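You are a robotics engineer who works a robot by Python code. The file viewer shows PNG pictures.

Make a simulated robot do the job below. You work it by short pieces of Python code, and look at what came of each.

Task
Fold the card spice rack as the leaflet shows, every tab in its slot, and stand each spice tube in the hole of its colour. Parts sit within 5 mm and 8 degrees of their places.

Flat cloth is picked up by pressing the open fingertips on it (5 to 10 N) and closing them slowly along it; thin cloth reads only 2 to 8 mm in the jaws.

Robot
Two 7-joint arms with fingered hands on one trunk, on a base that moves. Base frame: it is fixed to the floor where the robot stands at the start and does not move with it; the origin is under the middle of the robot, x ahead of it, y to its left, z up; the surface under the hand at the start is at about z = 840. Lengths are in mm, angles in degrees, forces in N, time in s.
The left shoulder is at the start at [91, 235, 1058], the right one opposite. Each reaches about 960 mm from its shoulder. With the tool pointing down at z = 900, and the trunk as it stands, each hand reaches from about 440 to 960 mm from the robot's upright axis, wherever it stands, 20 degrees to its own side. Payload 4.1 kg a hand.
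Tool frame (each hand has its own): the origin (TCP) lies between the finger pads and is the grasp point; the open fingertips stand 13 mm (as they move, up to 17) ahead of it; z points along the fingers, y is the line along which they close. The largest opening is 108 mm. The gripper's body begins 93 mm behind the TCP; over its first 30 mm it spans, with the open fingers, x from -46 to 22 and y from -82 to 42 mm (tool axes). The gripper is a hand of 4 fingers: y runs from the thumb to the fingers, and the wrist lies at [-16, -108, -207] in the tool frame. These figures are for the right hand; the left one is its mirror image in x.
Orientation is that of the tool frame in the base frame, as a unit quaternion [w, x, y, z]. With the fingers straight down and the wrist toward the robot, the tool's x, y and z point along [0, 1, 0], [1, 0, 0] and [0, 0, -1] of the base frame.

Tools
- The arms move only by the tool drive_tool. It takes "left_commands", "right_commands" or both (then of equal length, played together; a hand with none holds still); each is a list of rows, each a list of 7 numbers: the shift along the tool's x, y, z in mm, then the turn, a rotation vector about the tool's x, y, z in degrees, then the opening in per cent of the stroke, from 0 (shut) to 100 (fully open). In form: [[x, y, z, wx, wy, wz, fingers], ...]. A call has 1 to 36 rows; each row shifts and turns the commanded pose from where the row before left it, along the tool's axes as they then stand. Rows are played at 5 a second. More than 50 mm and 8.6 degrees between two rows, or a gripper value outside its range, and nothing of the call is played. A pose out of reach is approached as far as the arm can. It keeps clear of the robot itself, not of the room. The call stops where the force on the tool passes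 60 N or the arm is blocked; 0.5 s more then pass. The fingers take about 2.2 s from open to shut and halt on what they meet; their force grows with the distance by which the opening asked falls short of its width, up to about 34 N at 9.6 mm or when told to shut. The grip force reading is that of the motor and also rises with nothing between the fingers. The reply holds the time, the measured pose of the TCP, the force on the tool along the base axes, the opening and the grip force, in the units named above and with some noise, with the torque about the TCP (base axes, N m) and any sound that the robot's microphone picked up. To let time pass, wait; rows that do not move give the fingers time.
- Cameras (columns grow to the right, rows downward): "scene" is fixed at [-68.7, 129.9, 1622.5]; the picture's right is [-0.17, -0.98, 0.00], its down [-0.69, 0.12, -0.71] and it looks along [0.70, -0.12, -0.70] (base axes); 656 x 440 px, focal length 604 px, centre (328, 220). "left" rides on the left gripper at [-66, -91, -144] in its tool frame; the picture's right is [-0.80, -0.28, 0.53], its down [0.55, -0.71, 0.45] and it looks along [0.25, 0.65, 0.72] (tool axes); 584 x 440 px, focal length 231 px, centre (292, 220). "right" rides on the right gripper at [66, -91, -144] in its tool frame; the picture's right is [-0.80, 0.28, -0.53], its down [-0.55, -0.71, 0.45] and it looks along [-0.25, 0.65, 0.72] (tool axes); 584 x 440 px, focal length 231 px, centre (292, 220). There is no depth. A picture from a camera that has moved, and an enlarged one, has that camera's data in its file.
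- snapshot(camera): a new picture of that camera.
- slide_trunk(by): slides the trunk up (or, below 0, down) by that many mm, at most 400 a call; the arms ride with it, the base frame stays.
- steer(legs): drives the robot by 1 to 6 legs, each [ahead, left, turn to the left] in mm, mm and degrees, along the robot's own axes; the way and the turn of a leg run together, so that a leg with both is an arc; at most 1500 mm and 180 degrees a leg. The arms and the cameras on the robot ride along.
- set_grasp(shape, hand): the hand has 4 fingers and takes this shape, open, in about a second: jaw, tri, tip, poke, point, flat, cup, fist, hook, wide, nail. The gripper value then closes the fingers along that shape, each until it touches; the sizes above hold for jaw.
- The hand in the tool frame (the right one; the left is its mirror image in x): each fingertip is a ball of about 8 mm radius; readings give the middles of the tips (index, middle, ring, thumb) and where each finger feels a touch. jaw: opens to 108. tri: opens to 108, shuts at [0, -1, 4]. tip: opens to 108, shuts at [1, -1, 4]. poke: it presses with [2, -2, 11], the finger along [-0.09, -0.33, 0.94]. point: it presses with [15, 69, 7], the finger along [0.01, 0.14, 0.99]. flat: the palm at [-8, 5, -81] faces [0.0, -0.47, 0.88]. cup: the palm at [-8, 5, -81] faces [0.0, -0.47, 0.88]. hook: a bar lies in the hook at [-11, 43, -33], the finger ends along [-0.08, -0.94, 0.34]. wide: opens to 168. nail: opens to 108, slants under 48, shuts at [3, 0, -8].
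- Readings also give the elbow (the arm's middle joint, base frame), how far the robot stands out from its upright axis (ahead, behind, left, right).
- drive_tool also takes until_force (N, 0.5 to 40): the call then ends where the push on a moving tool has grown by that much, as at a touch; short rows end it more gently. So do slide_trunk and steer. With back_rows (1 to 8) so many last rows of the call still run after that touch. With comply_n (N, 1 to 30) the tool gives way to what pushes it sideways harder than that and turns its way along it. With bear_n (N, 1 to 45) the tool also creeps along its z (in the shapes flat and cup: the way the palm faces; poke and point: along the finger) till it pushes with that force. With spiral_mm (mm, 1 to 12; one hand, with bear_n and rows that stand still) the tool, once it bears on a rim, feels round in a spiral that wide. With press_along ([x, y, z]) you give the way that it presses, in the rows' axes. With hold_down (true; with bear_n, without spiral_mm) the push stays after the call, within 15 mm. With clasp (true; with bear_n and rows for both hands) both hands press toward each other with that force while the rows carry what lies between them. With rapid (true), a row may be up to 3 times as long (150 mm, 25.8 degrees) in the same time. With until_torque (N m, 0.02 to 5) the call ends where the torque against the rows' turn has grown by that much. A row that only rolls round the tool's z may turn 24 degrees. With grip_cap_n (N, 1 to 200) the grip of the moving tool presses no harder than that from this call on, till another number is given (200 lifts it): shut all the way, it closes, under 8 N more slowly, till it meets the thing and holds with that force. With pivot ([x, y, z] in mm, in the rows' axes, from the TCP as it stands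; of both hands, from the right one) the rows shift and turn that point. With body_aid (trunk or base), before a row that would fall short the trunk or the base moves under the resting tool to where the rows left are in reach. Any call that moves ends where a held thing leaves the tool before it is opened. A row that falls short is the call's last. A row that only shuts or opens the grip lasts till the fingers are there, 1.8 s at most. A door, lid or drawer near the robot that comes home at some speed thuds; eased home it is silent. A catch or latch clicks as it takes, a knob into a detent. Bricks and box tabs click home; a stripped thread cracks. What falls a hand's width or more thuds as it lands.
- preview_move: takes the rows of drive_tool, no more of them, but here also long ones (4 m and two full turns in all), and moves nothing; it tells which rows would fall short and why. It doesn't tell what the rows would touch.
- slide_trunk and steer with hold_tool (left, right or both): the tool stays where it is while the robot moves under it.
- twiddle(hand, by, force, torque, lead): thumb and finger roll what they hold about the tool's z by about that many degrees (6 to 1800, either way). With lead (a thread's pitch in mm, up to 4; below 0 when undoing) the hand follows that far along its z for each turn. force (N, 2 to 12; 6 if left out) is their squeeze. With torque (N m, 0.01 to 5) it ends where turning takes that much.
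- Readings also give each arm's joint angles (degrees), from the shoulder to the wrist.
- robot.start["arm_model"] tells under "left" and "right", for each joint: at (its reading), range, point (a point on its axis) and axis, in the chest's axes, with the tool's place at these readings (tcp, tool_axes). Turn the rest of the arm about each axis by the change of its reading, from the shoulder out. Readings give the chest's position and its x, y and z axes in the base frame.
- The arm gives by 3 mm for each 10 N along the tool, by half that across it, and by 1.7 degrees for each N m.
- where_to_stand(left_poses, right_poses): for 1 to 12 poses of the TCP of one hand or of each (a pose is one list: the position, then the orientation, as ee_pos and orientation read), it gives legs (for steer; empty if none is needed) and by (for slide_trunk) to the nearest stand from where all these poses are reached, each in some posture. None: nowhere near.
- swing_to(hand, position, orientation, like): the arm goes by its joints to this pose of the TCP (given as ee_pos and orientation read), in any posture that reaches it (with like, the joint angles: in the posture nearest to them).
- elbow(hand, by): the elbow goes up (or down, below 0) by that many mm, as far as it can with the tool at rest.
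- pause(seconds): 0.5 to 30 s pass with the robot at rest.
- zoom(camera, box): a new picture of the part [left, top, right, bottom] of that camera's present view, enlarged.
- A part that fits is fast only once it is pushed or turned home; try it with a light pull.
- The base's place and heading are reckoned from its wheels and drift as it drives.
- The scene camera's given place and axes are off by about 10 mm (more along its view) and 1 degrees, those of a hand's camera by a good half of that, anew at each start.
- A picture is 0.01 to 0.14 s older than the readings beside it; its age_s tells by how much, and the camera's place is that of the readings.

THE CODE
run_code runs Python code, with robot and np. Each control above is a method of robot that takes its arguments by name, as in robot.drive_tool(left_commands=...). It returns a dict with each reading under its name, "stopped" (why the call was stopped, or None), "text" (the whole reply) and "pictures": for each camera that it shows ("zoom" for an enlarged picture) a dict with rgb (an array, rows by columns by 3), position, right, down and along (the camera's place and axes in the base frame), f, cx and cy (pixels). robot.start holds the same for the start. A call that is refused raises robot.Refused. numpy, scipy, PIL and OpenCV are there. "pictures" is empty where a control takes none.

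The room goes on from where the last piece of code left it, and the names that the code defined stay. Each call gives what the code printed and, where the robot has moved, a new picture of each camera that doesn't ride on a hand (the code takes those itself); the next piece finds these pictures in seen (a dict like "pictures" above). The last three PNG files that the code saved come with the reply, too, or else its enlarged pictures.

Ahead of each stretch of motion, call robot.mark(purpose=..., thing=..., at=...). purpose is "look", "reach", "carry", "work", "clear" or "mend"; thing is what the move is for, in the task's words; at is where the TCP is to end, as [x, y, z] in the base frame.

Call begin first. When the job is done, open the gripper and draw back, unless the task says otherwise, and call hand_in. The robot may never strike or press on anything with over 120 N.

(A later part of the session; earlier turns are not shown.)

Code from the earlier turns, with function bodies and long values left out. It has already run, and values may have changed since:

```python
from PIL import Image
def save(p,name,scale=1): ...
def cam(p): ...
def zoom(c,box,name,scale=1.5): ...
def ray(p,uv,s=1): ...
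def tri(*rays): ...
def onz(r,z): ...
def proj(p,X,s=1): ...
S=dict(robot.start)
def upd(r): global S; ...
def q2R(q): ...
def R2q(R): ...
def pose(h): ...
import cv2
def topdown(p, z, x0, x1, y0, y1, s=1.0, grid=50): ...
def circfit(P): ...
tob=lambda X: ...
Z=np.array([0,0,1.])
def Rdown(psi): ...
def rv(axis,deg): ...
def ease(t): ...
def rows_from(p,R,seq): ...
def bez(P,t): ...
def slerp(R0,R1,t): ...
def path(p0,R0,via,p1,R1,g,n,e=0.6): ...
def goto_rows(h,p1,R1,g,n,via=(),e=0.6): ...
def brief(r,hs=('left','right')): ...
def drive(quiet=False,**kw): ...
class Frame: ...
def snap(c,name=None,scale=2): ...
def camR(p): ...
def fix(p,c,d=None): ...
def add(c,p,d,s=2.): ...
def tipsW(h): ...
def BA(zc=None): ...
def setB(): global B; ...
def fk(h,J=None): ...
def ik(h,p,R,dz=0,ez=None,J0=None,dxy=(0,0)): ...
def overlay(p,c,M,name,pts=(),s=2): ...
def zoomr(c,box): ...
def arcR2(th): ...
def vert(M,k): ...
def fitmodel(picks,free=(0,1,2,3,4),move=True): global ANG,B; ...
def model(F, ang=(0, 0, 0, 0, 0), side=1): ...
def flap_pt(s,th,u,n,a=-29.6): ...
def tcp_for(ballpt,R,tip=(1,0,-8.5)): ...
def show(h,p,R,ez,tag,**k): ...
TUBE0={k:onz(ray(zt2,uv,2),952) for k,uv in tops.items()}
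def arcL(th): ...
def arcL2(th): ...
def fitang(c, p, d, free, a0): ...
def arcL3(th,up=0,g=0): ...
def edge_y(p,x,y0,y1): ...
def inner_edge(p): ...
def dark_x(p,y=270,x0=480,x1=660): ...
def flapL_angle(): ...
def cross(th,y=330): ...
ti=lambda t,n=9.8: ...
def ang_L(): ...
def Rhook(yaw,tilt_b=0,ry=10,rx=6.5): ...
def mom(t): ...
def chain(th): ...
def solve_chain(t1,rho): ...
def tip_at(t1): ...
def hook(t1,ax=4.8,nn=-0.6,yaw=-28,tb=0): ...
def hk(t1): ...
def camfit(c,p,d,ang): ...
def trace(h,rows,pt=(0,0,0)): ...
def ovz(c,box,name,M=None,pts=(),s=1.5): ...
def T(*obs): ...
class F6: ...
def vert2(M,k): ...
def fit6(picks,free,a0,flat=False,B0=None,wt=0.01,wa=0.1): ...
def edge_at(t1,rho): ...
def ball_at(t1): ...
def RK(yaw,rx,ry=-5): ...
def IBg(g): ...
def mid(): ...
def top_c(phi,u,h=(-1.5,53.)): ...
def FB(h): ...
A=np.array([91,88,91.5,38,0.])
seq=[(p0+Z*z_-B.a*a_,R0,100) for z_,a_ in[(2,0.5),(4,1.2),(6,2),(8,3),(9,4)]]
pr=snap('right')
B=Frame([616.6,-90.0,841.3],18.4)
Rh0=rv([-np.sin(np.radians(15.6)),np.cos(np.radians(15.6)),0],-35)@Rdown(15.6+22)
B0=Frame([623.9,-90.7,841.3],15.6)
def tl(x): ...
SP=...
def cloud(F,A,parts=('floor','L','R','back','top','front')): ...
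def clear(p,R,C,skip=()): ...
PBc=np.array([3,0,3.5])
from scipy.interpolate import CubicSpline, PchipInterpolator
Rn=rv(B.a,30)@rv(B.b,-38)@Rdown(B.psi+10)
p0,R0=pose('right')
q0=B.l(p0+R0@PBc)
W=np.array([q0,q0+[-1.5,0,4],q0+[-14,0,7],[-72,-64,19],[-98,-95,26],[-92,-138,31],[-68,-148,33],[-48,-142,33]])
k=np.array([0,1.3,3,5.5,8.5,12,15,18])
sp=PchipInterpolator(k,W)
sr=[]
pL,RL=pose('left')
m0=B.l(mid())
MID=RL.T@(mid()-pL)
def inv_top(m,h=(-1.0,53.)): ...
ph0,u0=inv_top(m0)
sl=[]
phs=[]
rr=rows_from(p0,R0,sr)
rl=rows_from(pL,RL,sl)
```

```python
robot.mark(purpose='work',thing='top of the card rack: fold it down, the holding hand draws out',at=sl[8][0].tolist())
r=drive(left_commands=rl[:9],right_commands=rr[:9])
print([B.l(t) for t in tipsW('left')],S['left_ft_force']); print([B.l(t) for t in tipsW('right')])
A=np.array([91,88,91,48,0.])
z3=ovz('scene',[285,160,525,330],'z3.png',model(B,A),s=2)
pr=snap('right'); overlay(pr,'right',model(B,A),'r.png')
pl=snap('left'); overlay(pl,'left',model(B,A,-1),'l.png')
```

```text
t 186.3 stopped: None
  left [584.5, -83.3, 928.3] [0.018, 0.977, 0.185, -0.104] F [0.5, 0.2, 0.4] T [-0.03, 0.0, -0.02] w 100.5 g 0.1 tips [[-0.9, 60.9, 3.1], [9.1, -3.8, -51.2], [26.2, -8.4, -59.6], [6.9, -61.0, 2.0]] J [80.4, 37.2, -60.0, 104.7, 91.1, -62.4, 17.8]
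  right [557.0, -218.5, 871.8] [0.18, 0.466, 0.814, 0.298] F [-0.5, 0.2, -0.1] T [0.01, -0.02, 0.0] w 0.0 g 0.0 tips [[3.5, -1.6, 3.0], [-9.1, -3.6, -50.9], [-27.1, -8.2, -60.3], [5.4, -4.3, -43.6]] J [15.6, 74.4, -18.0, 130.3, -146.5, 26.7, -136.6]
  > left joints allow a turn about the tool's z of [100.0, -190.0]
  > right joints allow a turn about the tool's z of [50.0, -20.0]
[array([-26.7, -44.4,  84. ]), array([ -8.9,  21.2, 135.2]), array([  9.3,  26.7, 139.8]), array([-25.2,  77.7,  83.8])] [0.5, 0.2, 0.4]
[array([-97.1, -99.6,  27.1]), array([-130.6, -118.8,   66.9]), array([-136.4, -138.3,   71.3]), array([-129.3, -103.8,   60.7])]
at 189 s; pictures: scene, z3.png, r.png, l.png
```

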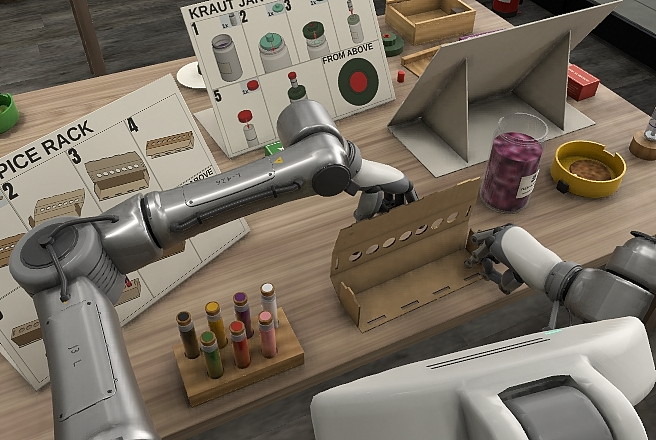

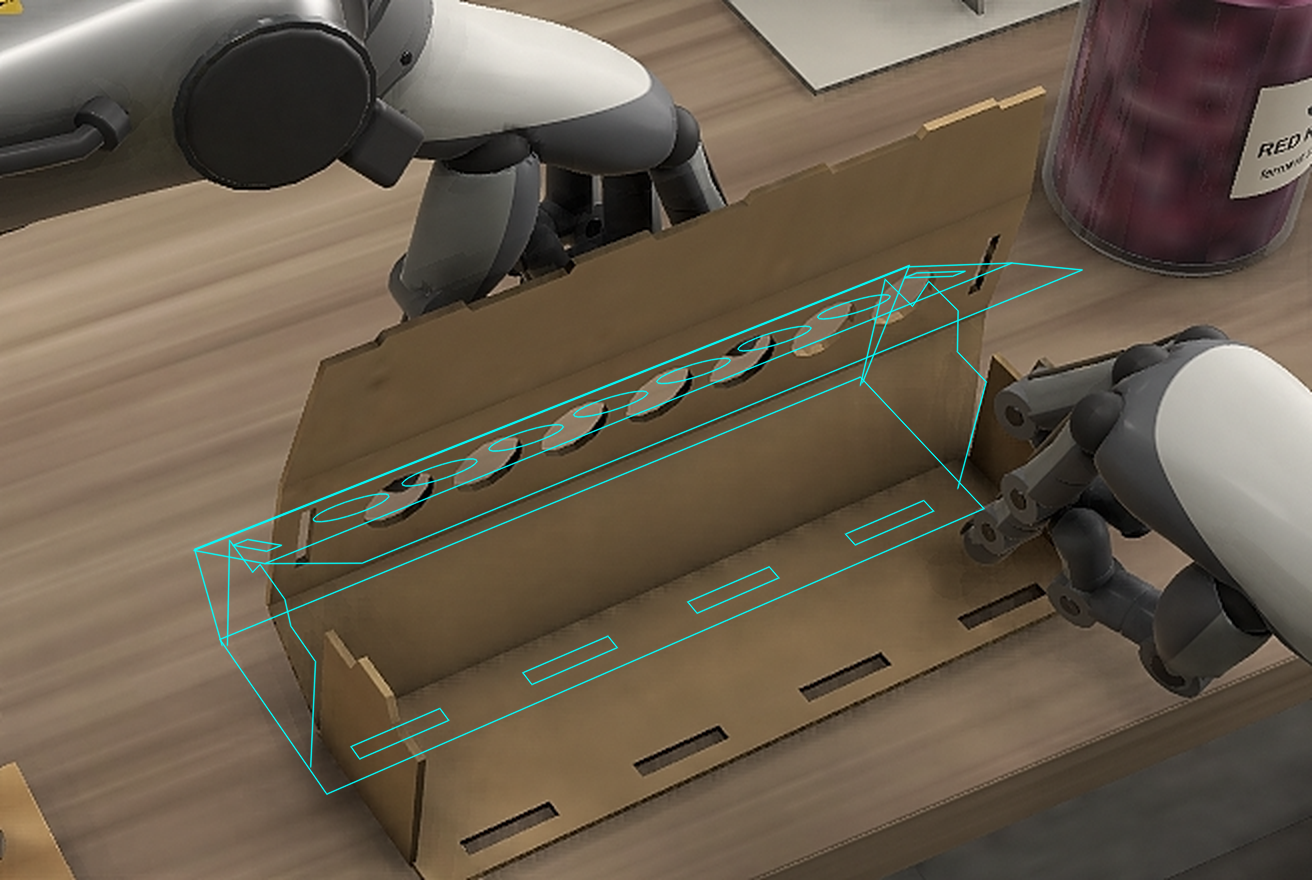

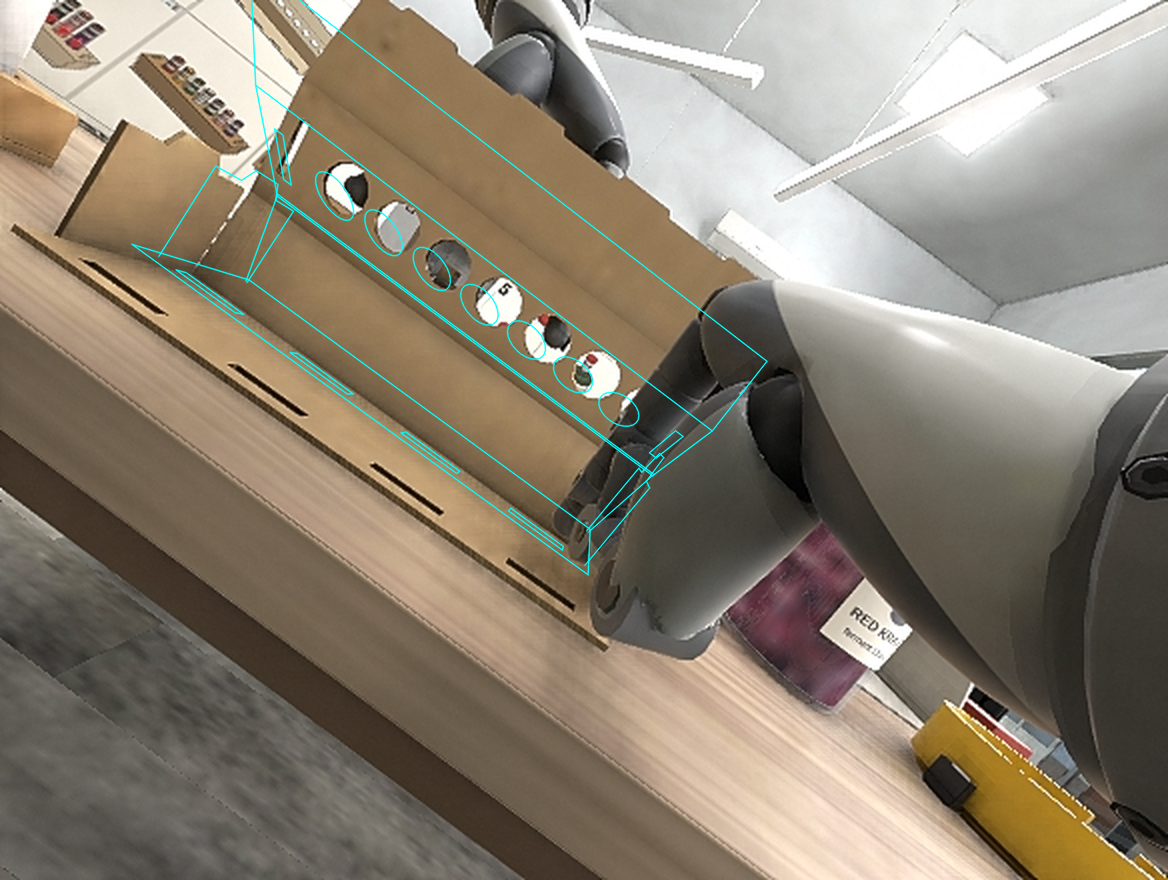

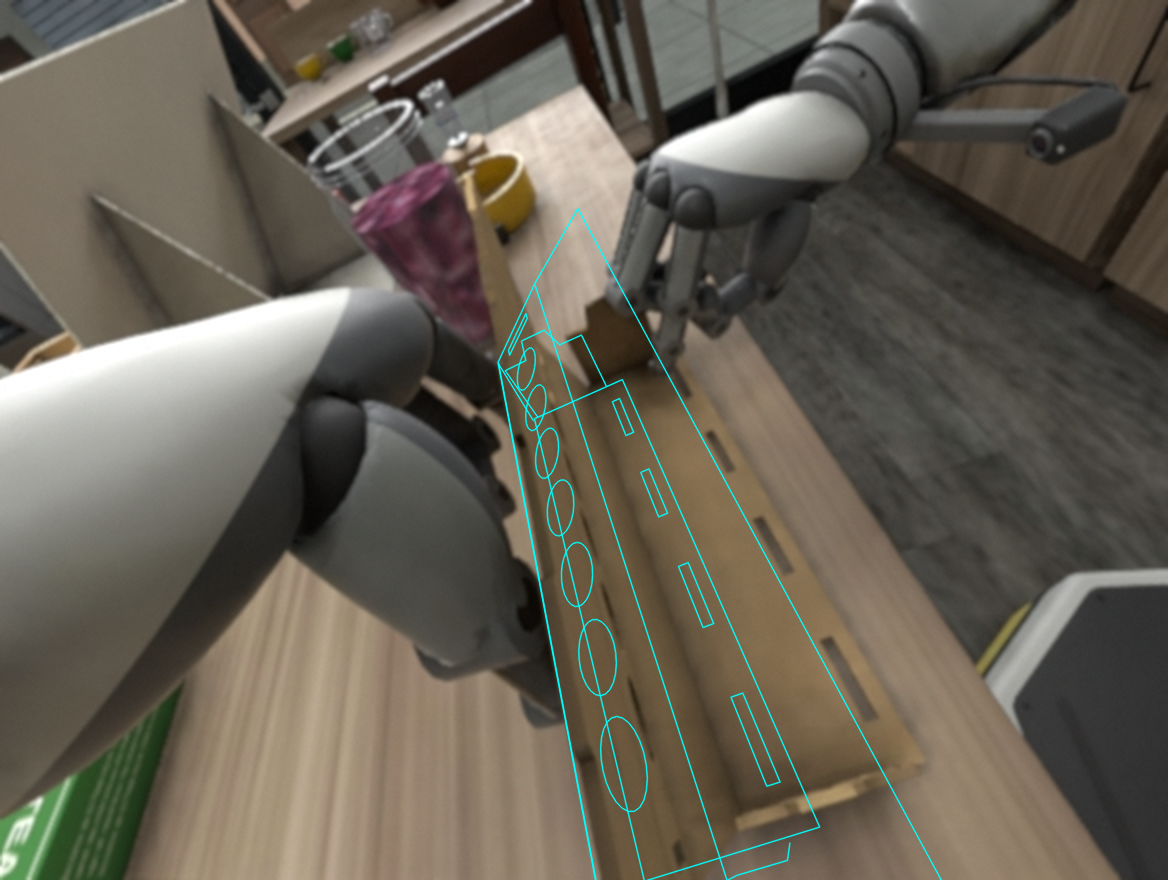

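```python
z3=ovz('scene',[315,165,525,340],'z3.png',None,s=2)
B1=Frame([567,-106,841.3],18.4)
F,A=fit6([('right',pr,{'H0':(346,187),'H1':(397,225),'H2':(448,264),'H3':(498,301),'H4':(547,338),'H5':(595,375),'FL':(19,225),'FR':(611,645)}),
          ('left',pl,{'FL':(924,764)})],(2,3,4),[91,88,75,17,0],flat=True,wa=0.05,B0=B1)
z3=ovz('scene',[315,165,525,340],'z3.png',model(F,A),s=2)
print([F.l(t) for t in tipsW('left')],[F.l(t) for t in tipsW('right')]); print([F.l(X) for X in model(F,A)['front']])
print(S['left_joint angles'],S['left_elbow'],S['right_elbow'],S['chest position'])
```

```text
O [ 574.3 -114.8  841.2] psi,pitch,roll [17.1  0.1 -0.3] ang [91.  88.  70.8 30.4  0. ] res [ 0.   0.6 -0.1  0.4 -0.4 -0.4 -0.4 -0.3  0.  -0.3  0.7 -0.5  1.4 -1.6 -1.9  0.   0.8 -1.6]
[array([ 22.2, -34.2,  83.8]), array([ 38.6,  31.5, 135.4]), array([ 56.7,  37.4, 140. ]), array([20.9, 88. , 84.3])] [array([-47.1, -90.6,  26.8]), array([ -80.1, -110.7,   66.5]), array([ -85.4, -130.4,   70.8]), array([-79.2, -95.7,  60.4])]
[array([  4.2, 135.3, 108.5]), array([ -5.5, 125.4, 157.5]), array([  -5.5, -125.4,  157.5]), array([   4.2, -135.3,  108.5])]
[80.4, 37.2, -60.0, 104.7, 91.1, -62.4, 17.8] [457.9, 349.9, 1071.1] [162.8, -599.0, 967.6] [3.9, -1.3, 1064.9]
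at 192 s; pictures: z3.png
```

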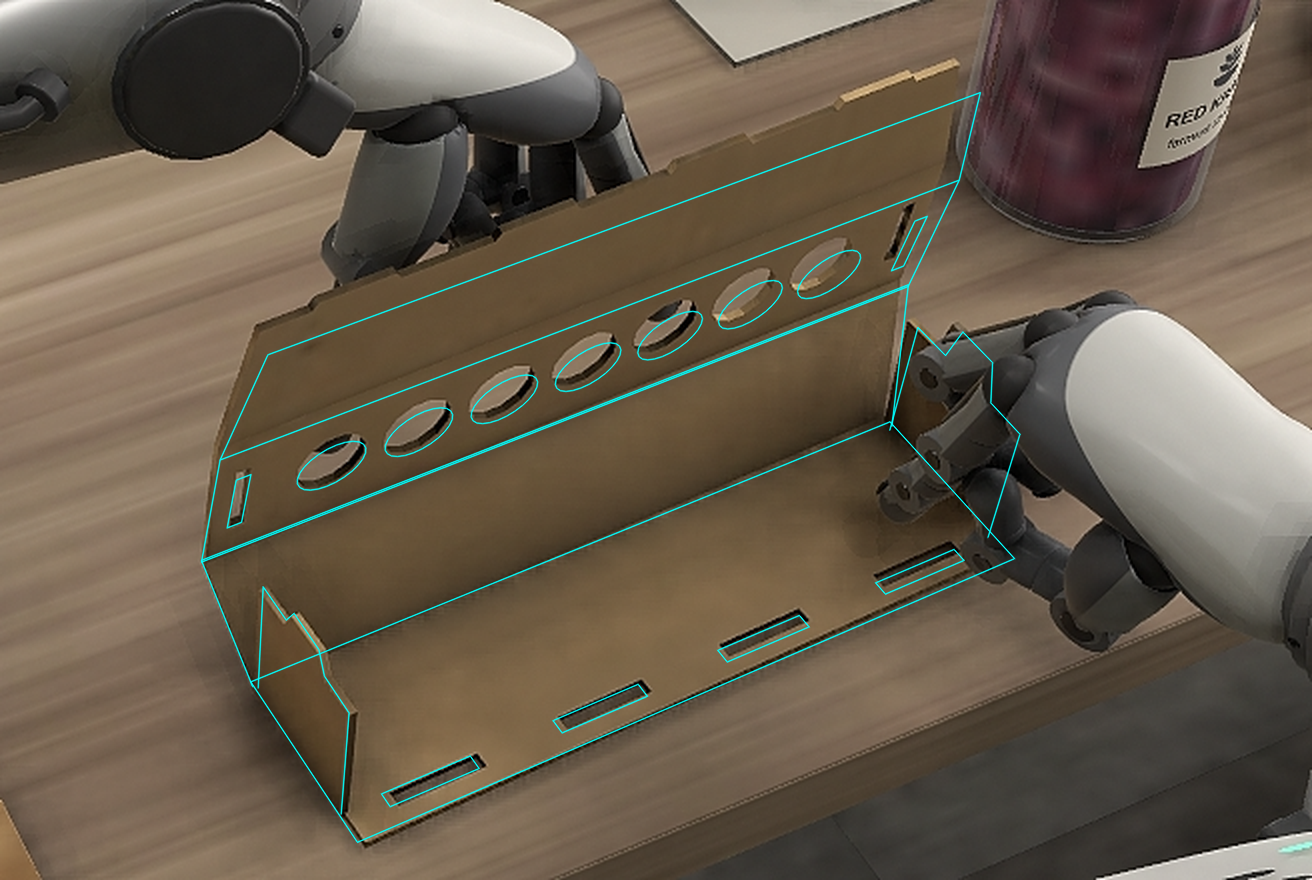

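```python
picks={'FL':(364,843),'FEl':(256,329),'FEr':(959,66),'H0':(330,458),'H3':(584,356),'H6':(821,263),'s00':(386,793),'s02':(486,766),'s20':(719,646),'s22':(809,622),'Lon':(358,713),'Lof':(268,590),'BTl':(204,560)}
F,A=fit6([('scene',z3,picks)],(0,2,3,4),[91,88,72,22,0],flat=True,wa=0.05,B0=B1)
print([F.l(t) for t in tipsW('left')],[F.l(t) for t in tipsW('right')]); print([F.l(X) for X in model(F,A)['front']])
z3b=ovz('scene',[315,165,525,340],'z3.png',model(F,A),s=2)
d=np.abs(cv2.GaussianBlur(z3b['rgb'].astype(np.float32),(5,5),0)-cv2.GaussianBlur(z3['rgb'].astype(np.float32),(5,5),0)).mean(2); print(d.max(),d.mean())
Image.fromarray(np.clip(d*8,0,255).astype(np.uint8)).save('d.png')
pl=snap('left'); overlay(pl,'left',model(F,A),'l.png')
```

```text
O [ 575.1 -115.   841.3] psi,pitch,roll [18.1  0.  -0. ] ang [91.2 88.  70.3 25.3  1.4] res [ 0.1 -0.3  0.4  0.  -0.2 -0.2 -0.1 -0.1 -0.3  0.4 -0.2  0.1  0.5  0.2 -0.5  0.3  0.3  0.2  0.4  0.1 -0.4 -0.2 -0.  -0.9  0.1  0.3]
[array([ 20.8, -33.7,  83.9]), array([ 38.2,  31.9, 135.2]), array([ 56.4,  37.6, 139.8]), array([21.6, 88.5, 83.8])] [array([-49.4, -89.2,  27.1]), array([ -82.8, -108.6,   66.9]), array([ -88.5, -128.1,   71.3]), array([-81.6, -93.6,  60.7])]
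[array([ 10.4, 135.3, 109.3]), array([  4.3, 125.4, 158.9]), array([   4.3, -125.4,  158.9]), array([  10.4, -135.3,  109.3])]
7.1171875 0.36715853
at 195 s; pictures: z3.png, d.png, l.png
```

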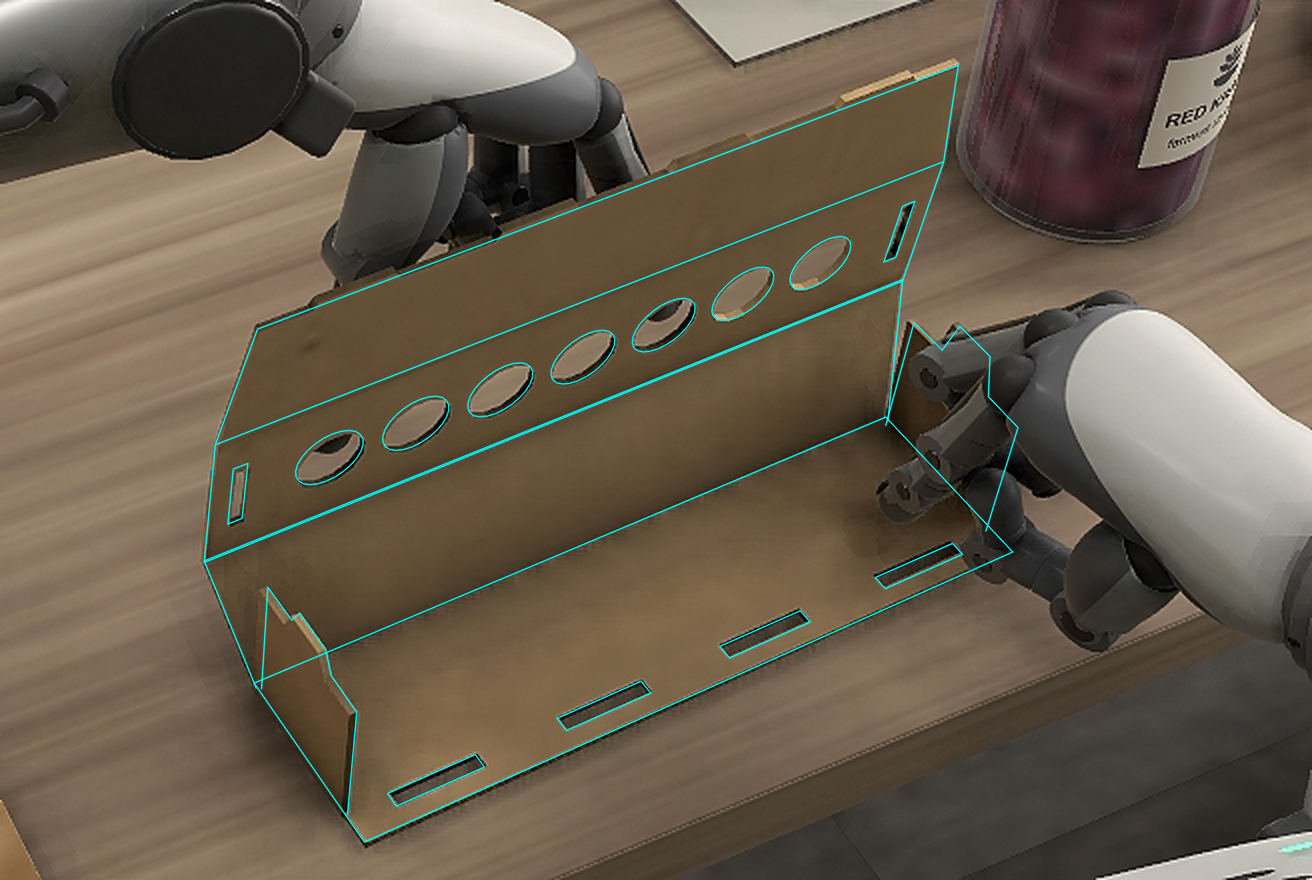

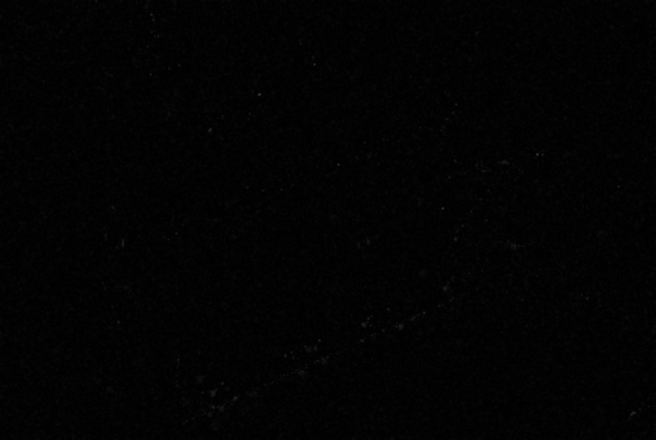

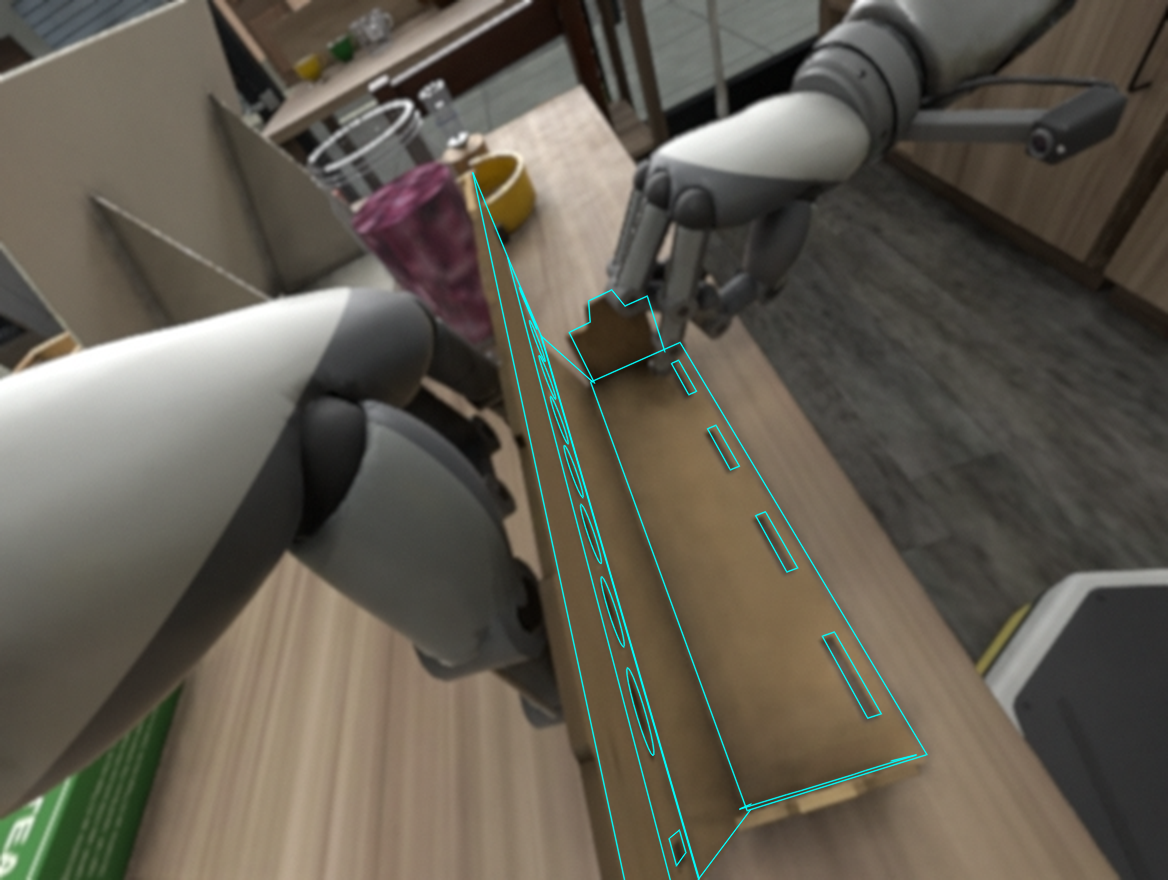

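```python
B=Frame([575.1,-115.0,841.3],18.1); ANG=np.array([91.2,88,70.3,25.3,1.4])
B2=Frame([618,-96,841.3],10.0)
def pinch_pose(F,th1,phi,tilt,u=51,b=47.):
    f=np.radians(phi); h=np.array([52.5*np.cos(np.radians(th1)),0.5+52.5*np.sin(np.radians(th1))]); c=h+u*np.array([-np.sin(f),np.cos(f)])
    R=rv(F.b,-tilt)@Rdown(F.psi); return F.w(c[0],b,c[1])-R@np.array([0,0,3.5]),R
pL,RL=pose('left')
P1,R1=pinch_pose(B,70.3,5.6,6)
seq=[(pL+B.a*15+Z*100,RL,100),(P1+Z*80,R1,100),(P1,R1,100)]
for ph,tl_ in[(30,26),(50,44),(62,55),(78,68)]:
    seq.append((*pinch_pose(B2,90,ph,tl_),100))
for i in range(3,len(seq)+1):
    print(i,robot.preview_move(left_commands=rows_from(pL,RL,seq[:i]))['text'].split('\n')[0])
for p,R,g in seq[2:]:
    for ez in (1000,1100): show('left',p,R,ez,'')
```

```text
3 every row is in reach
4 every row is in reach
5 every row is in reach
6 every row is in reach
7 left hand would fall short: row 7 (row 7: joint 6, 7 at its end (1 is at the shoulder); short by 12.0 mm and 9.0 degrees; another posture of the arm reaches the last pose; with body_aid the robot looks for a place from which the rows are in reach)
 left J [  89.2   24.9  -71.5  116.8   55.2 -114.   118.8] err 2.5 elbow [ 474.8  250.8 1097.3] wrist [ 445.3  -88.2 1139.6]
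 left J [  90.2   24.9  -72.3  116.7   56.1 -114.   119.7] err 0.1 elbow [ 474.7  248.6 1103.5] wrist [ 444.4  -91.1 1140. ]
 left J [  88.1   26.8  -83.7  124.2   30.6 -114.   116.5] err 3.8 elbow [ 473.9  265.7 1087.1] wrist [ 397.3  -66.5 1080.6]
 left J [  90.6   26.7  -85.7  124.3   33.  -114.   119.3] err 0.1 elbow [ 474.   260.4 1102.5] wrist [ 395.3  -70.9 1080.3]
 left J [  52.6    8.   -67.3  114.5  -33.4 -114.    71.1] err 3.7 elbow [391.1 214.2 840.1] wrist [ 349.   -75.8 1001.7]
 left J [ 110.1   19.3 -113.4  127.9   34.3 -114.   148. ] err 2.8 elbow [ 454.5  179.4 1204. ] wrist [ 349.8  -77.5 1005.1]
 left J [  55.    11.7  -77.6  112.3  -40.8 -114.    79.3] err 3.4 elbow [401.  233.8 852.6] wrist [332.9 -78.5 949.6]
 left J [  55.9   12.6  -78.6  112.8  -39.7 -114.    80.5] err 5.9 elbow [405.1 238.  858.5] wrist [333.8 -75.6 949.1]
 left J [  56.1   13.4  -86.9  106.3  -51.4 -114.    86.4] err 2.9 elbow [404.1 243.1 857.1] wrist [326.8 -79.9 883.5]
 left J [  56.8   13.9  -87.5  106.7  -50.6 -114.    87. ] err 5.0 elbow [406.9 245.5 861.4] wrist [327.6 -77.4 883.6]
at 198 s; pictures: scene
```

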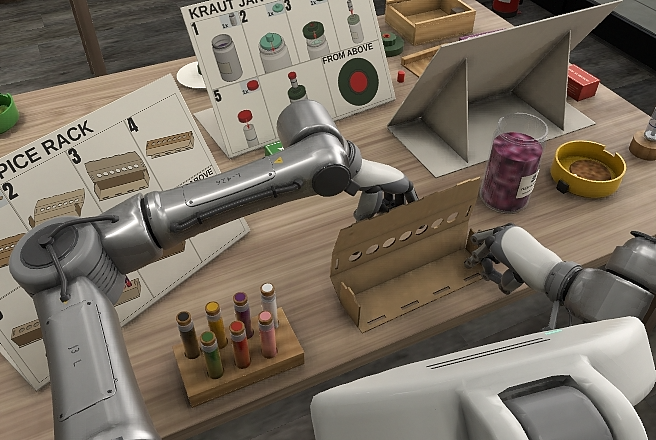

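```python
B2=Frame([622,-96,841.3],10.0)
print(TUBE0)
for sh in ([140,50,0],[160,80,0]):
    sh=np.array(sh,float); print('shift',sh)
    P=[(P1,R1)]+[pinch_pose(B2,90,ph,t_) for ph,t_ in[(30,26),(62,55),(78,68)]]
    for p,R in P:
        for ez in (1090,): show('left',p+sh,R,ez,'pinch')
    Rn=rv(B2.a,30)@rv(B2.b,-38)@Rdown(B2.psi+10); show('right',B2.w(-46,-135,33)+sh,Rn,1000,'flap')
    Rp=rv(B2.b,-38)@Rdown(B2.psi+20); show('right',B2.w(-95,-40,60)+sh,Rp,1000,'front')
    for b_ in(93,-93): show('left',B2.w(-30,b_,165)+sh,Rdown(B2.psi-20),1120,'place')
    for k in('green','white','black'): show('left',np.array(TUBE0[k])+sh-Z*10,Rdown(-20),1120,k)
```

```text
{'black': array([461.2, 235.9, 952. ]), 'yellow': array([471.7, 196.9, 952. ]), 'purple': array([481.9, 158.1, 952. ]), 'white': array([492.3, 119.2, 952. ]), 'green': array([422.8, 204.6, 952. ]), 'red': array([433.1, 165.8, 952. ]), 'pink': array([443.7, 126.9, 952. ])}
shift [140.  50.   0.]
pinch left J [ 87.   28.6 -71.4  96.   48.3 -99.2  98.5] err 0.0 elbow [ 472.5  278.6 1090. ] wrist [ 584.4  -41.2 1140. ]
pinch left J [ 86.5  33.6 -83.9 104.9  26.7 -92.  103.9] err 0.0 elbow [ 467.   311.7 1090. ] wrist [ 539.3  -21.  1080.3]
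pinch left J [  90.    28.1 -108.5  106.2    0.8 -105.1  125.8] err 0.0 elbow [ 472.9  275.6 1090. ] wrist [475.8 -32.3 950.4]
pinch left J [  92.7   21.7 -121.7  101.2   -2.8 -113.7  136.8] err 0.0 elbow [ 475.4  233.8 1090. ] wrist [469.8 -33.3 883.5]
flap right J [  51.    64.4  -50.4  102.9 -163.    25.1  -92.3] err 0.1 elbow [ 315.2 -537.9  998.3] wrist [ 548.  -301.9  942.9]
front right J [  57.4   57.3  -48.8  117.9 -156.7   52.5 -131.3] err 0.0 elbow [ 358.8 -499.8 1000. ] wrist [ 484.4 -188.7 1005.2]
place left J [ 86.7  42.1 -62.5  99.5  62.6 -83.5  64.8] err 0.0 elbow [ 450.5  363.1 1120. ] wrist [ 612.6   75.2 1213.3]
place left J [ 95.   14.3 -63.   68.5  57.5 -82.7  62.2] err 0.0 elbow [ 469.5  171.7 1120. ] wrist [ 644.9 -108.  1213.3]
green left J [ 64.1  83.5 -55.3 135.6  68.3 -64.8  54. ] err 0.0 elbow [ 256.6  577.2 1120. ] wrist [ 466.8  306.9 1149. ]
white left J [ 77.4  67.6 -67.4 123.8  64.6 -67.3  59.2] err 0.0 elbow [ 353.2  510.6 1120. ] wrist [ 536.2  221.5 1149. ]
black left J [ 64.6  83.2 -56.2 127.4  71.6 -61.7  45.9] err 0.0 elbow [ 258.8  576.1 1120. ] wrist [ 505.1  338.2 1149. ]
shift [160.  80.   0.]
pinch left J [ 86.1  31.6 -71.3  94.9  48.  -96.2  95.4] err 0.0 elbow [ 469.3  299.5 1090. ] wrist [ 604.4  -11.2 1140. ]
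pinch left J [ 85.5  37.  -83.7 103.9  26.1 -88.  101.9] err 0.0 elbow [ 461.2  335.  1090. ] wrist [ 559.3    9.  1080.3]
pinch left J [  88.8   32.2 -108.5  105.5   -1.7 -100.9  125.4] err 0.0 elbow [ 468.5  304.1 1090. ] wrist [495.8  -2.3 950.4]
pinch left J [  91.5   25.9 -121.8  100.4   -6.  -110.   136.8] err 0.0 elbow [ 474.1  262.9 1090. ] wrist [489.8  -3.3 883.5]
flap right J [  54.2   59.7  -51.9   99.4 -163.    26.8  -93.5] err 0.4 elbow [ 340.9 -514.8  992.2] wrist [ 568.3 -272.   943.4]
front right J [  61.    52.6  -51.4  113.4 -157.9   53.4 -130.9] err 0.0 elbow [ 383.4 -471.8 1000. ] wrist [ 504.4 -158.7 1005.2]
place left J [ 86.   44.2 -62.4  96.7  63.6 -81.1  60.4] err 0.0 elbow [ 445.   377.3 1120. ] wrist [ 632.6  105.2 1213.3]
place left J [ 94.2  17.  -63.1  67.7  58.4 -81.   59.1] err 0.0 elbow [ 471.9  189.9 1120. ] wrist [ 664.9  -78.  1213.3]
green left J [ 62.4  84.9 -53.9 130.8  71.1 -62.3  47.6] err 0.0 elbow [ 247.2  581.6 1120. ] wrist [ 486.8  336.9 1149. ]
white left J [ 76.4  69.5 -66.8 119.8  67.  -64.7  53.4] err 0.0 elbow [ 343.4  519.6 1120. ] wrist [ 556.2  251.5 1149. ]
black left J [ 63.8  83.8 -55.7 122.2  74.7 -59.8  39.5] err 0.0 elbow [ 254.5  578.2 1120. ] wrist [ 525.1  368.2 1149. ]
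at 198 s; pictures: none, as the robot has not moved
```

```python
ps0=snap('scene'); pl0=snap('left'); pr0=snap('right'); tl0=np.array(tipsW('left')); tr0=np.array(tipsW('right'))
robot.mark(purpose='mend',thing='card rack: step back so that the left hand can pinch its top',at=pose('left')[0].tolist())
r=upd(robot.steer(legs=[[-150,-70,0]],hold_tool='both')); brief(r)
print(r['robot x, y, heading'],r['left_elbow'],r['right_elbow'],r['chest position'])
print(np.array(tipsW('left'))-tl0,np.array(tipsW('right'))-tr0)
z3=ovz('scene',[315,165,525,340],'z3.png',model(B,ANG),s=2)
pl=snap('left'); overlay(pl,'left',model(B,ANG),'l.png')
pr=snap('right'); overlay(pr,'right',model(B,ANG),'r.png')
```

```text
t 205.2 stopped: None
  left [586.1, -81.2, 929.6] [0.017, 0.977, 0.186, -0.105] F [-0.5, 0.6, -0.5] T [0.01, -0.03, -0.01] w 100.5 g 0.1 tips [[-0.9, 60.9, 3.1], [9.1, -3.8, -51.2], [26.2, -8.4, -59.6], [6.9, -61.0, 2.0]] J [82.8, 30.8, -54.3, 67.9, 101.5, -72.4, -14.0]
  right [557.9, -216.4, 870.5] [0.179, 0.463, 0.814, 0.299] F [-0.5, 0.0, 1.0] T [0.01, 0.02, -0.02] w 0.0 g 0.0 tips [[3.5, -1.6, 3.0], [-9.1, -3.6, -50.9], [-27.1, -8.2, -60.3], [5.4, -4.3, -43.6]] J [42.3, 58.3, -37.1, 105.9, -142.8, 27.7, -145.8]
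[-147.5, -69.8, 0.0] [321.5, 236.1, 1076.6] [157.0, -590.7, 945.1] [-143.5, -71.5, 1063.4]
[[1.7 2.1 1.1]
 [1.7 2.  1.3]
 [1.7 2.1 1.3]
 [1.5 2.1 1.4]] [[ 0.9  2.1 -1.3]
 [ 1.   1.9 -1.4]
 [ 1.1  1.9 -1.4]
 [ 0.9  1.9 -1.3]]
at 208 s; pictures: scene, z3.png, l.png, r.png
```

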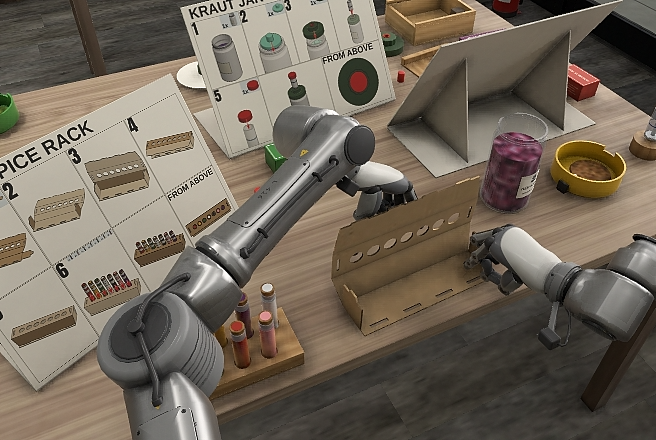

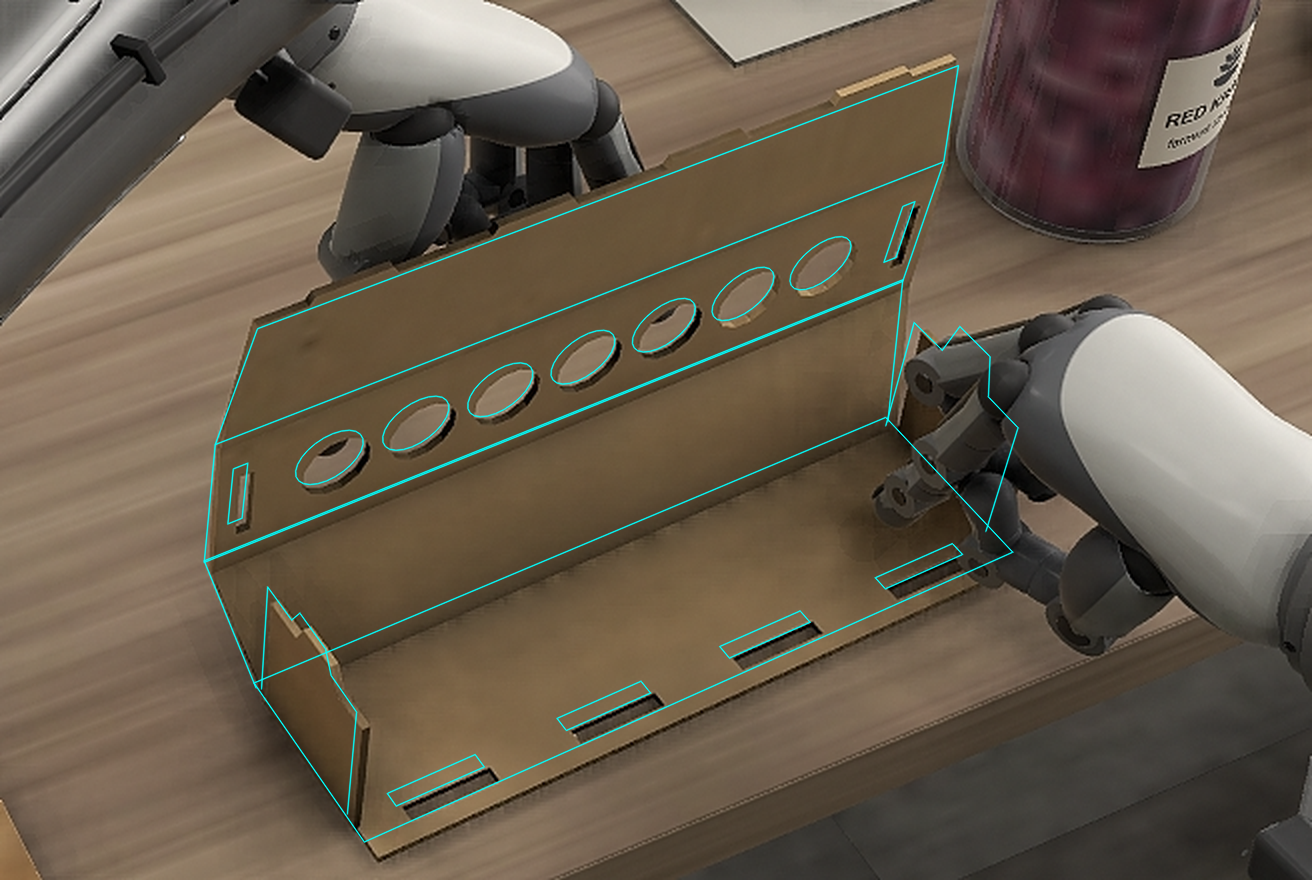

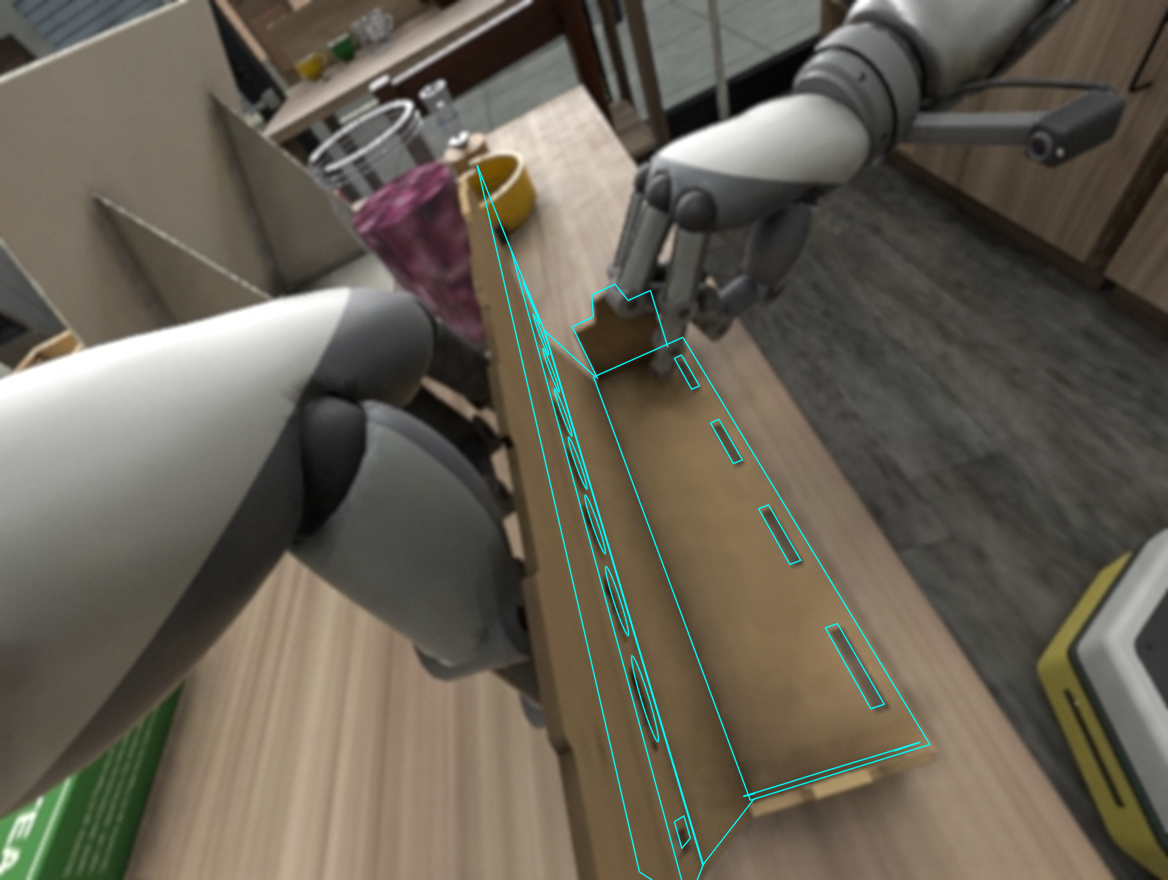

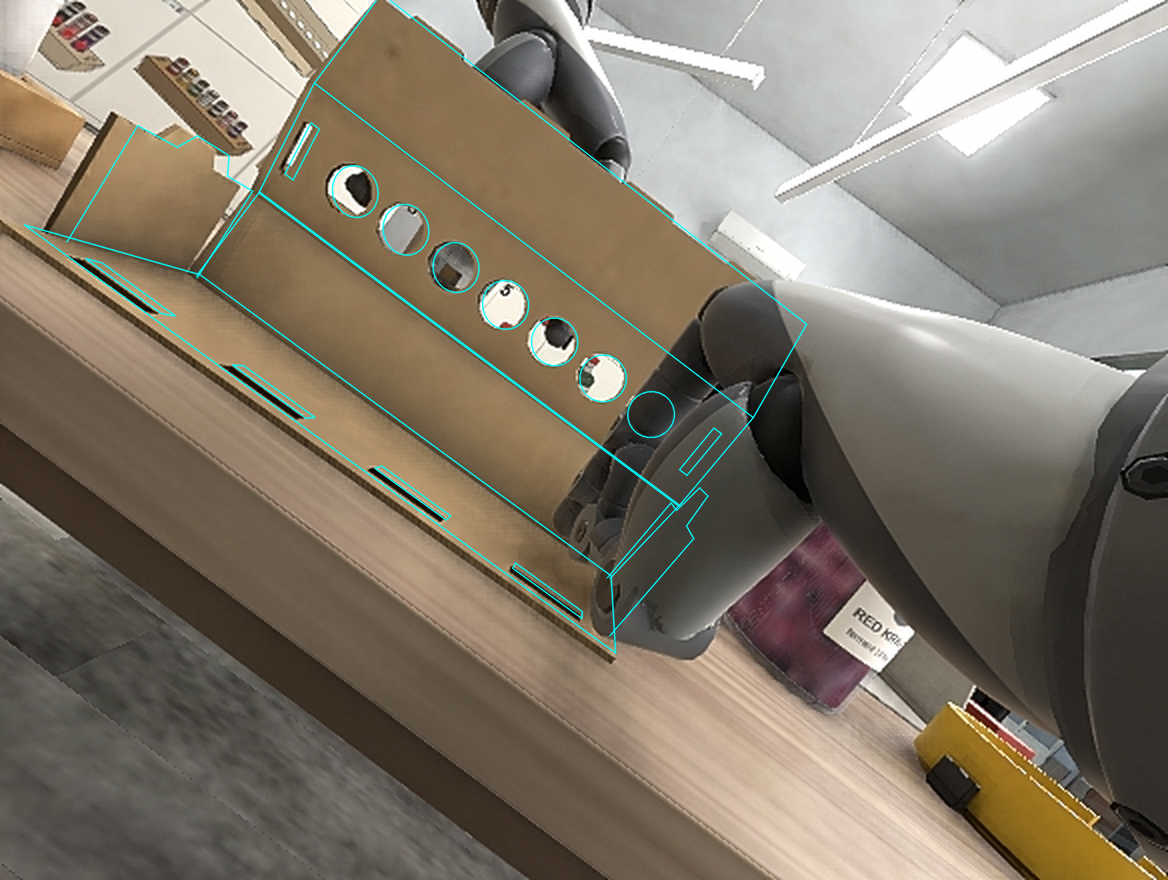

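```python
picks={'FL':(378,857),'FEl':(254,323),'FEr':(955,60),'H0':(334,462),'H3':(587,361),'H6':(823,267),'s00':(400,807),'s02':(498,780),'s20':(733,659),'s22':(824,633),'Lon':(370,724),'Lof':(279,602)}
F,A=fit6([('scene',z3,picks)],(0,2,3,4),[91,88,68,22,0],flat=True,wa=0.05)
B=Frame([F.O[0],F.O[1],841.3],F.psi); ANG=A
print([B.l(t) for t in tipsW('left')],[B.l(t) for t in tipsW('right')]); print([B.l(X) for X in model(B,A)['front']])
p0,R0=pose('right'); q0=B.l(p0+R0@PBc); C=cloud(B,ANG); print(clear(p0,R0,C))
Rg=rv(B.b,-38)@Rdown(B.psi+20)
sr=path(p0,R0,[p0+B.b*20+Z*2],B.w(-44,-62,11.5)-Rg@PBc,Rg,100,7)
for p,R,g in sr: print(B.l(p+R@PBc),clear(p,R,C))
```

```text
O [ 569.5 -117.7  841.3] psi,pitch,roll [18.2 -0.  -0. ] ang [91.  88.  66.8 25.2  2.4] res [-0.1 -0.3  0.3  0.1 -0.5  0.1 -0.  -0.1 -0.   0.   0.3 -0.1  0.1  0.  -0.1  0.1  0.  -0.2 -0.1  0.3 -0.1  0.7  0.2 -0.5]
[array([ 29.1, -31.4,  85.1]), array([ 46.6,  34.2, 136.4]), array([ 64.8,  39.8, 141.1]), array([29.9, 90.8, 85.2])] [array([-41.9, -86.6,  25.8]), array([ -75.3, -106.1,   65.5]), array([ -80.9, -125.7,   69.9]), array([-74.2, -91.1,  59.3])]
[array([ 17.2, 135.3, 108.5]), array([ 13.4, 125.4, 158.3]), array([  13.4, -125.4,  158.3]), array([  17.2, -135.3,  108.5])]
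rp:9 table ball:20
[-40.4 -83.3  26.7] rp:13 table ball:20
[-40.6 -78.3  26.3] ball:15 table ball:19
[-41.  -73.1  24.8] ball:13 table ball:18
[-41.7 -68.5  22. ] ball:11 table ball:15
[-42.5 -65.1  18.3] ball:7 table ball:11
[-43.4 -63.   14.4] ball:3 table ball:7
[-44.  -62.   11.5] ball:0 table ball:4
at 208 s; pictures: none, as the robot has not moved
```

```python
sr=path(p0,R0,[p0+B.b*20+Z*2],B.w(-44,-62,9.0)-Rg@PBc,Rg,100,6)
pL,RL=pose('left')
P1,R1=pinch_pose(B,ANG[2],ANG[2]+ANG[3]-90,4,u=50); print(B.l(P1))
PH=P1-R1[:,2]*92; print(B.l(PH))
n=22; m0=B.l(pL)
W=np.array([m0,m0,m0+[9,0,3],m0+[20,2,45],m0+[17,8,98],[B.l(PH)[0]+6,44,198],B.l(PH)]); sp=PchipInterpolator([0,3,5,8,12,17,22],W)
sl=[(B.w(*sp(i)),slerp(RL,R1,0.35*ease(np.clip((i-9)/13,0,1))+0.65*np.clip((i-9)/13,0,1)),100) for i in range(1,n+1)]
rl=rows_from(pL,RL,sl); rr=rows_from(p0,R0,sr); rr+=[[0]*6+[100]]*(n-len(rr))
print(max(np.linalg.norm(r[3:6]) for r in rl))
for pt in([-1,61,3],[7,-61,2]): print(trace('left',rl,pt)[3:,:3].T)
print(robot.preview_move(left_commands=rl,right_commands=rr)['text'])
```

```text
[ 18.7  47.  102.2]
[ 12.3  47.  194. ]
7.933168723807559
[[ 32.5  38.   42.7  47.1  49.   48.8  53.4  58.5  64.   67.9  69.   68.7  68.4  69.7  71.7  72.9  73.4  73.4  73.4]
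 [-31.5 -31.5 -31.2 -30.4 -29.5 -28.3 -26.3 -23.6 -20.1 -15.7 -10.3  -3.8   3.4  11.   18.9  26.6  33.9  40.5  46. ]
 [ 86.1  88.2  97.2 113.8 130.2 145.4 161.2 174.6 182.4 186.1 189.4 192.1 194.1 195.3 196.  196.6 196.8 196.5 195.3]]
[[ 33.5  39.   43.7  48.1  50.   49.8  44.   36.9  29.   18.6   5.5  -8.3 -20.8 -30.  -36.4 -41.4 -45.  -47.3 -48.4]
 [ 90.8  90.8  91.1  91.9  92.8  94.   95.6  96.8  97.   96.1  94.2  91.1  87.   81.8  76.   70.   64.1  58.7  54. ]
 [ 86.1  88.2  97.2 113.8 130.2 145.4 161.9 176.  184.3 188.3 191.6 194.  195.3 195.3 194.7 193.7 192.3 190.4 187.7]]
every row is in reach
left fingertips at the last pose, as now bent (base frame): [[625.0, -50.0, 1036.0], [556.0, -62.0, 1086.0], [546.0, -46.0, 1094.0], [506.0, -81.0, 1029.0]]
right fingertips at the last pose, as now bent (base frame): [[547.0, -190.0, 850.0], [520.0, -213.0, 893.0], [522.0, -230.0, 901.0], [516.0, -198.0, 884.0]]
at 210 s; pictures: scene
```

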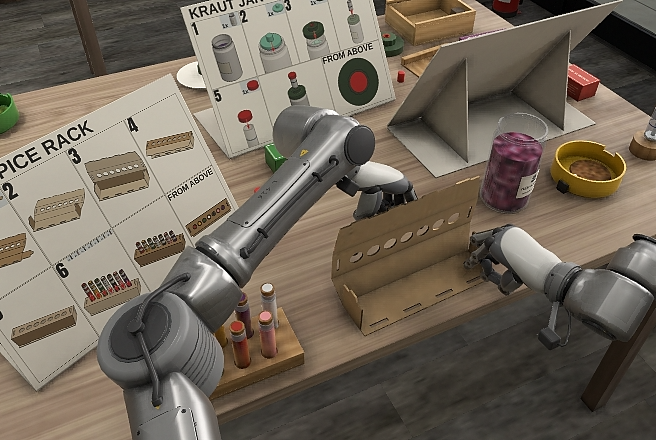

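```python
robot.mark(purpose='mend',thing='top of the card rack: go to pinch it',at=P1.tolist())
r=drive(left_commands=rl,right_commands=rr)
r=upd(robot.set_grasp(shape='jaw',hand='left')); brief(r,['left'])
print([B.l(t) for t in tipsW('left')],[B.l(t) for t in tipsW('right')],S['left_elbow'])
z3=ovz('scene',[300,140,540,340],'z3.png',model(B,ANG),s=2)
pl=snap('left'); overlay(pl,'left',model(B,ANG),'l.png')
pr=snap('right'); overlay(pr,'right',model(B,ANG),'r.png')
```

```text
t 215.0 stopped: None
  left [566.1, -68.4, 1034.9] [0.022, 0.587, 0.809, 0.026] F [-0.5, -0.7, -0.4] T [0.03, -0.03, -0.01] w 100.5 g 0.0 tips [[-0.9, 60.9, 3.1], [9.1, -3.8, -51.2], [26.2, -8.4, -59.6], [6.9, -61.0, 2.0]] J [99.5, 34.5, -73.6, 95.2, 63.1, -96.7, 96.6]
  right [548.5, -192.7, 853.0] [0.233, 0.413, 0.851, 0.227] F [-0.2, -0.3, -0.8] T [0.0, -0.01, -0.01] w 0.0 g 0.0 tips [[3.5, -1.6, 3.0], [-9.1, -3.6, -50.9], [-27.1, -8.2, -60.3], [5.4, -4.3, -43.6]] J [46.7, 57.1, -42.4, 108.4, -146.0, 33.8, -151.5]
  > left joints allow a turn about the tool's z of [140.0, -80.0]
  > right joints allow a turn about the tool's z of [20.0, -20.0]
t 216.1 stopped: None
  left [566.1, -68.1, 1034.6] [0.02, 0.587, 0.809, 0.027] F [1.0, 0.1, -1.3] T [-0.03, 0.01, 0.0] w 100.3 g 0.1 tips [[-7.8, 60.1, 3.8], [9.8, 51.8, 3.5], [28.2, 55.0, 0.4], [6.9, -61.0, 2.0]] J [99.5, 34.4, -73.6, 95.1, 63.2, -96.6, 96.4]
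[array([ 72.4,  40.3, 193.5]), array([ 64.2,  57.9, 193.3]), array([ 67.2,  76.3, 196.6]), array([-48.5,  55.2, 187.2])] [array([-43.7, -61.5,   7.7]), array([-74.9, -74.1,  51.7]), array([-79.2, -92.6,  60.2]), array([-74.9, -60.7,  42.5])] [308.7, 226.3, 1180.7]
at 216 s; pictures: scene, z3.png, l.png, r.png
```

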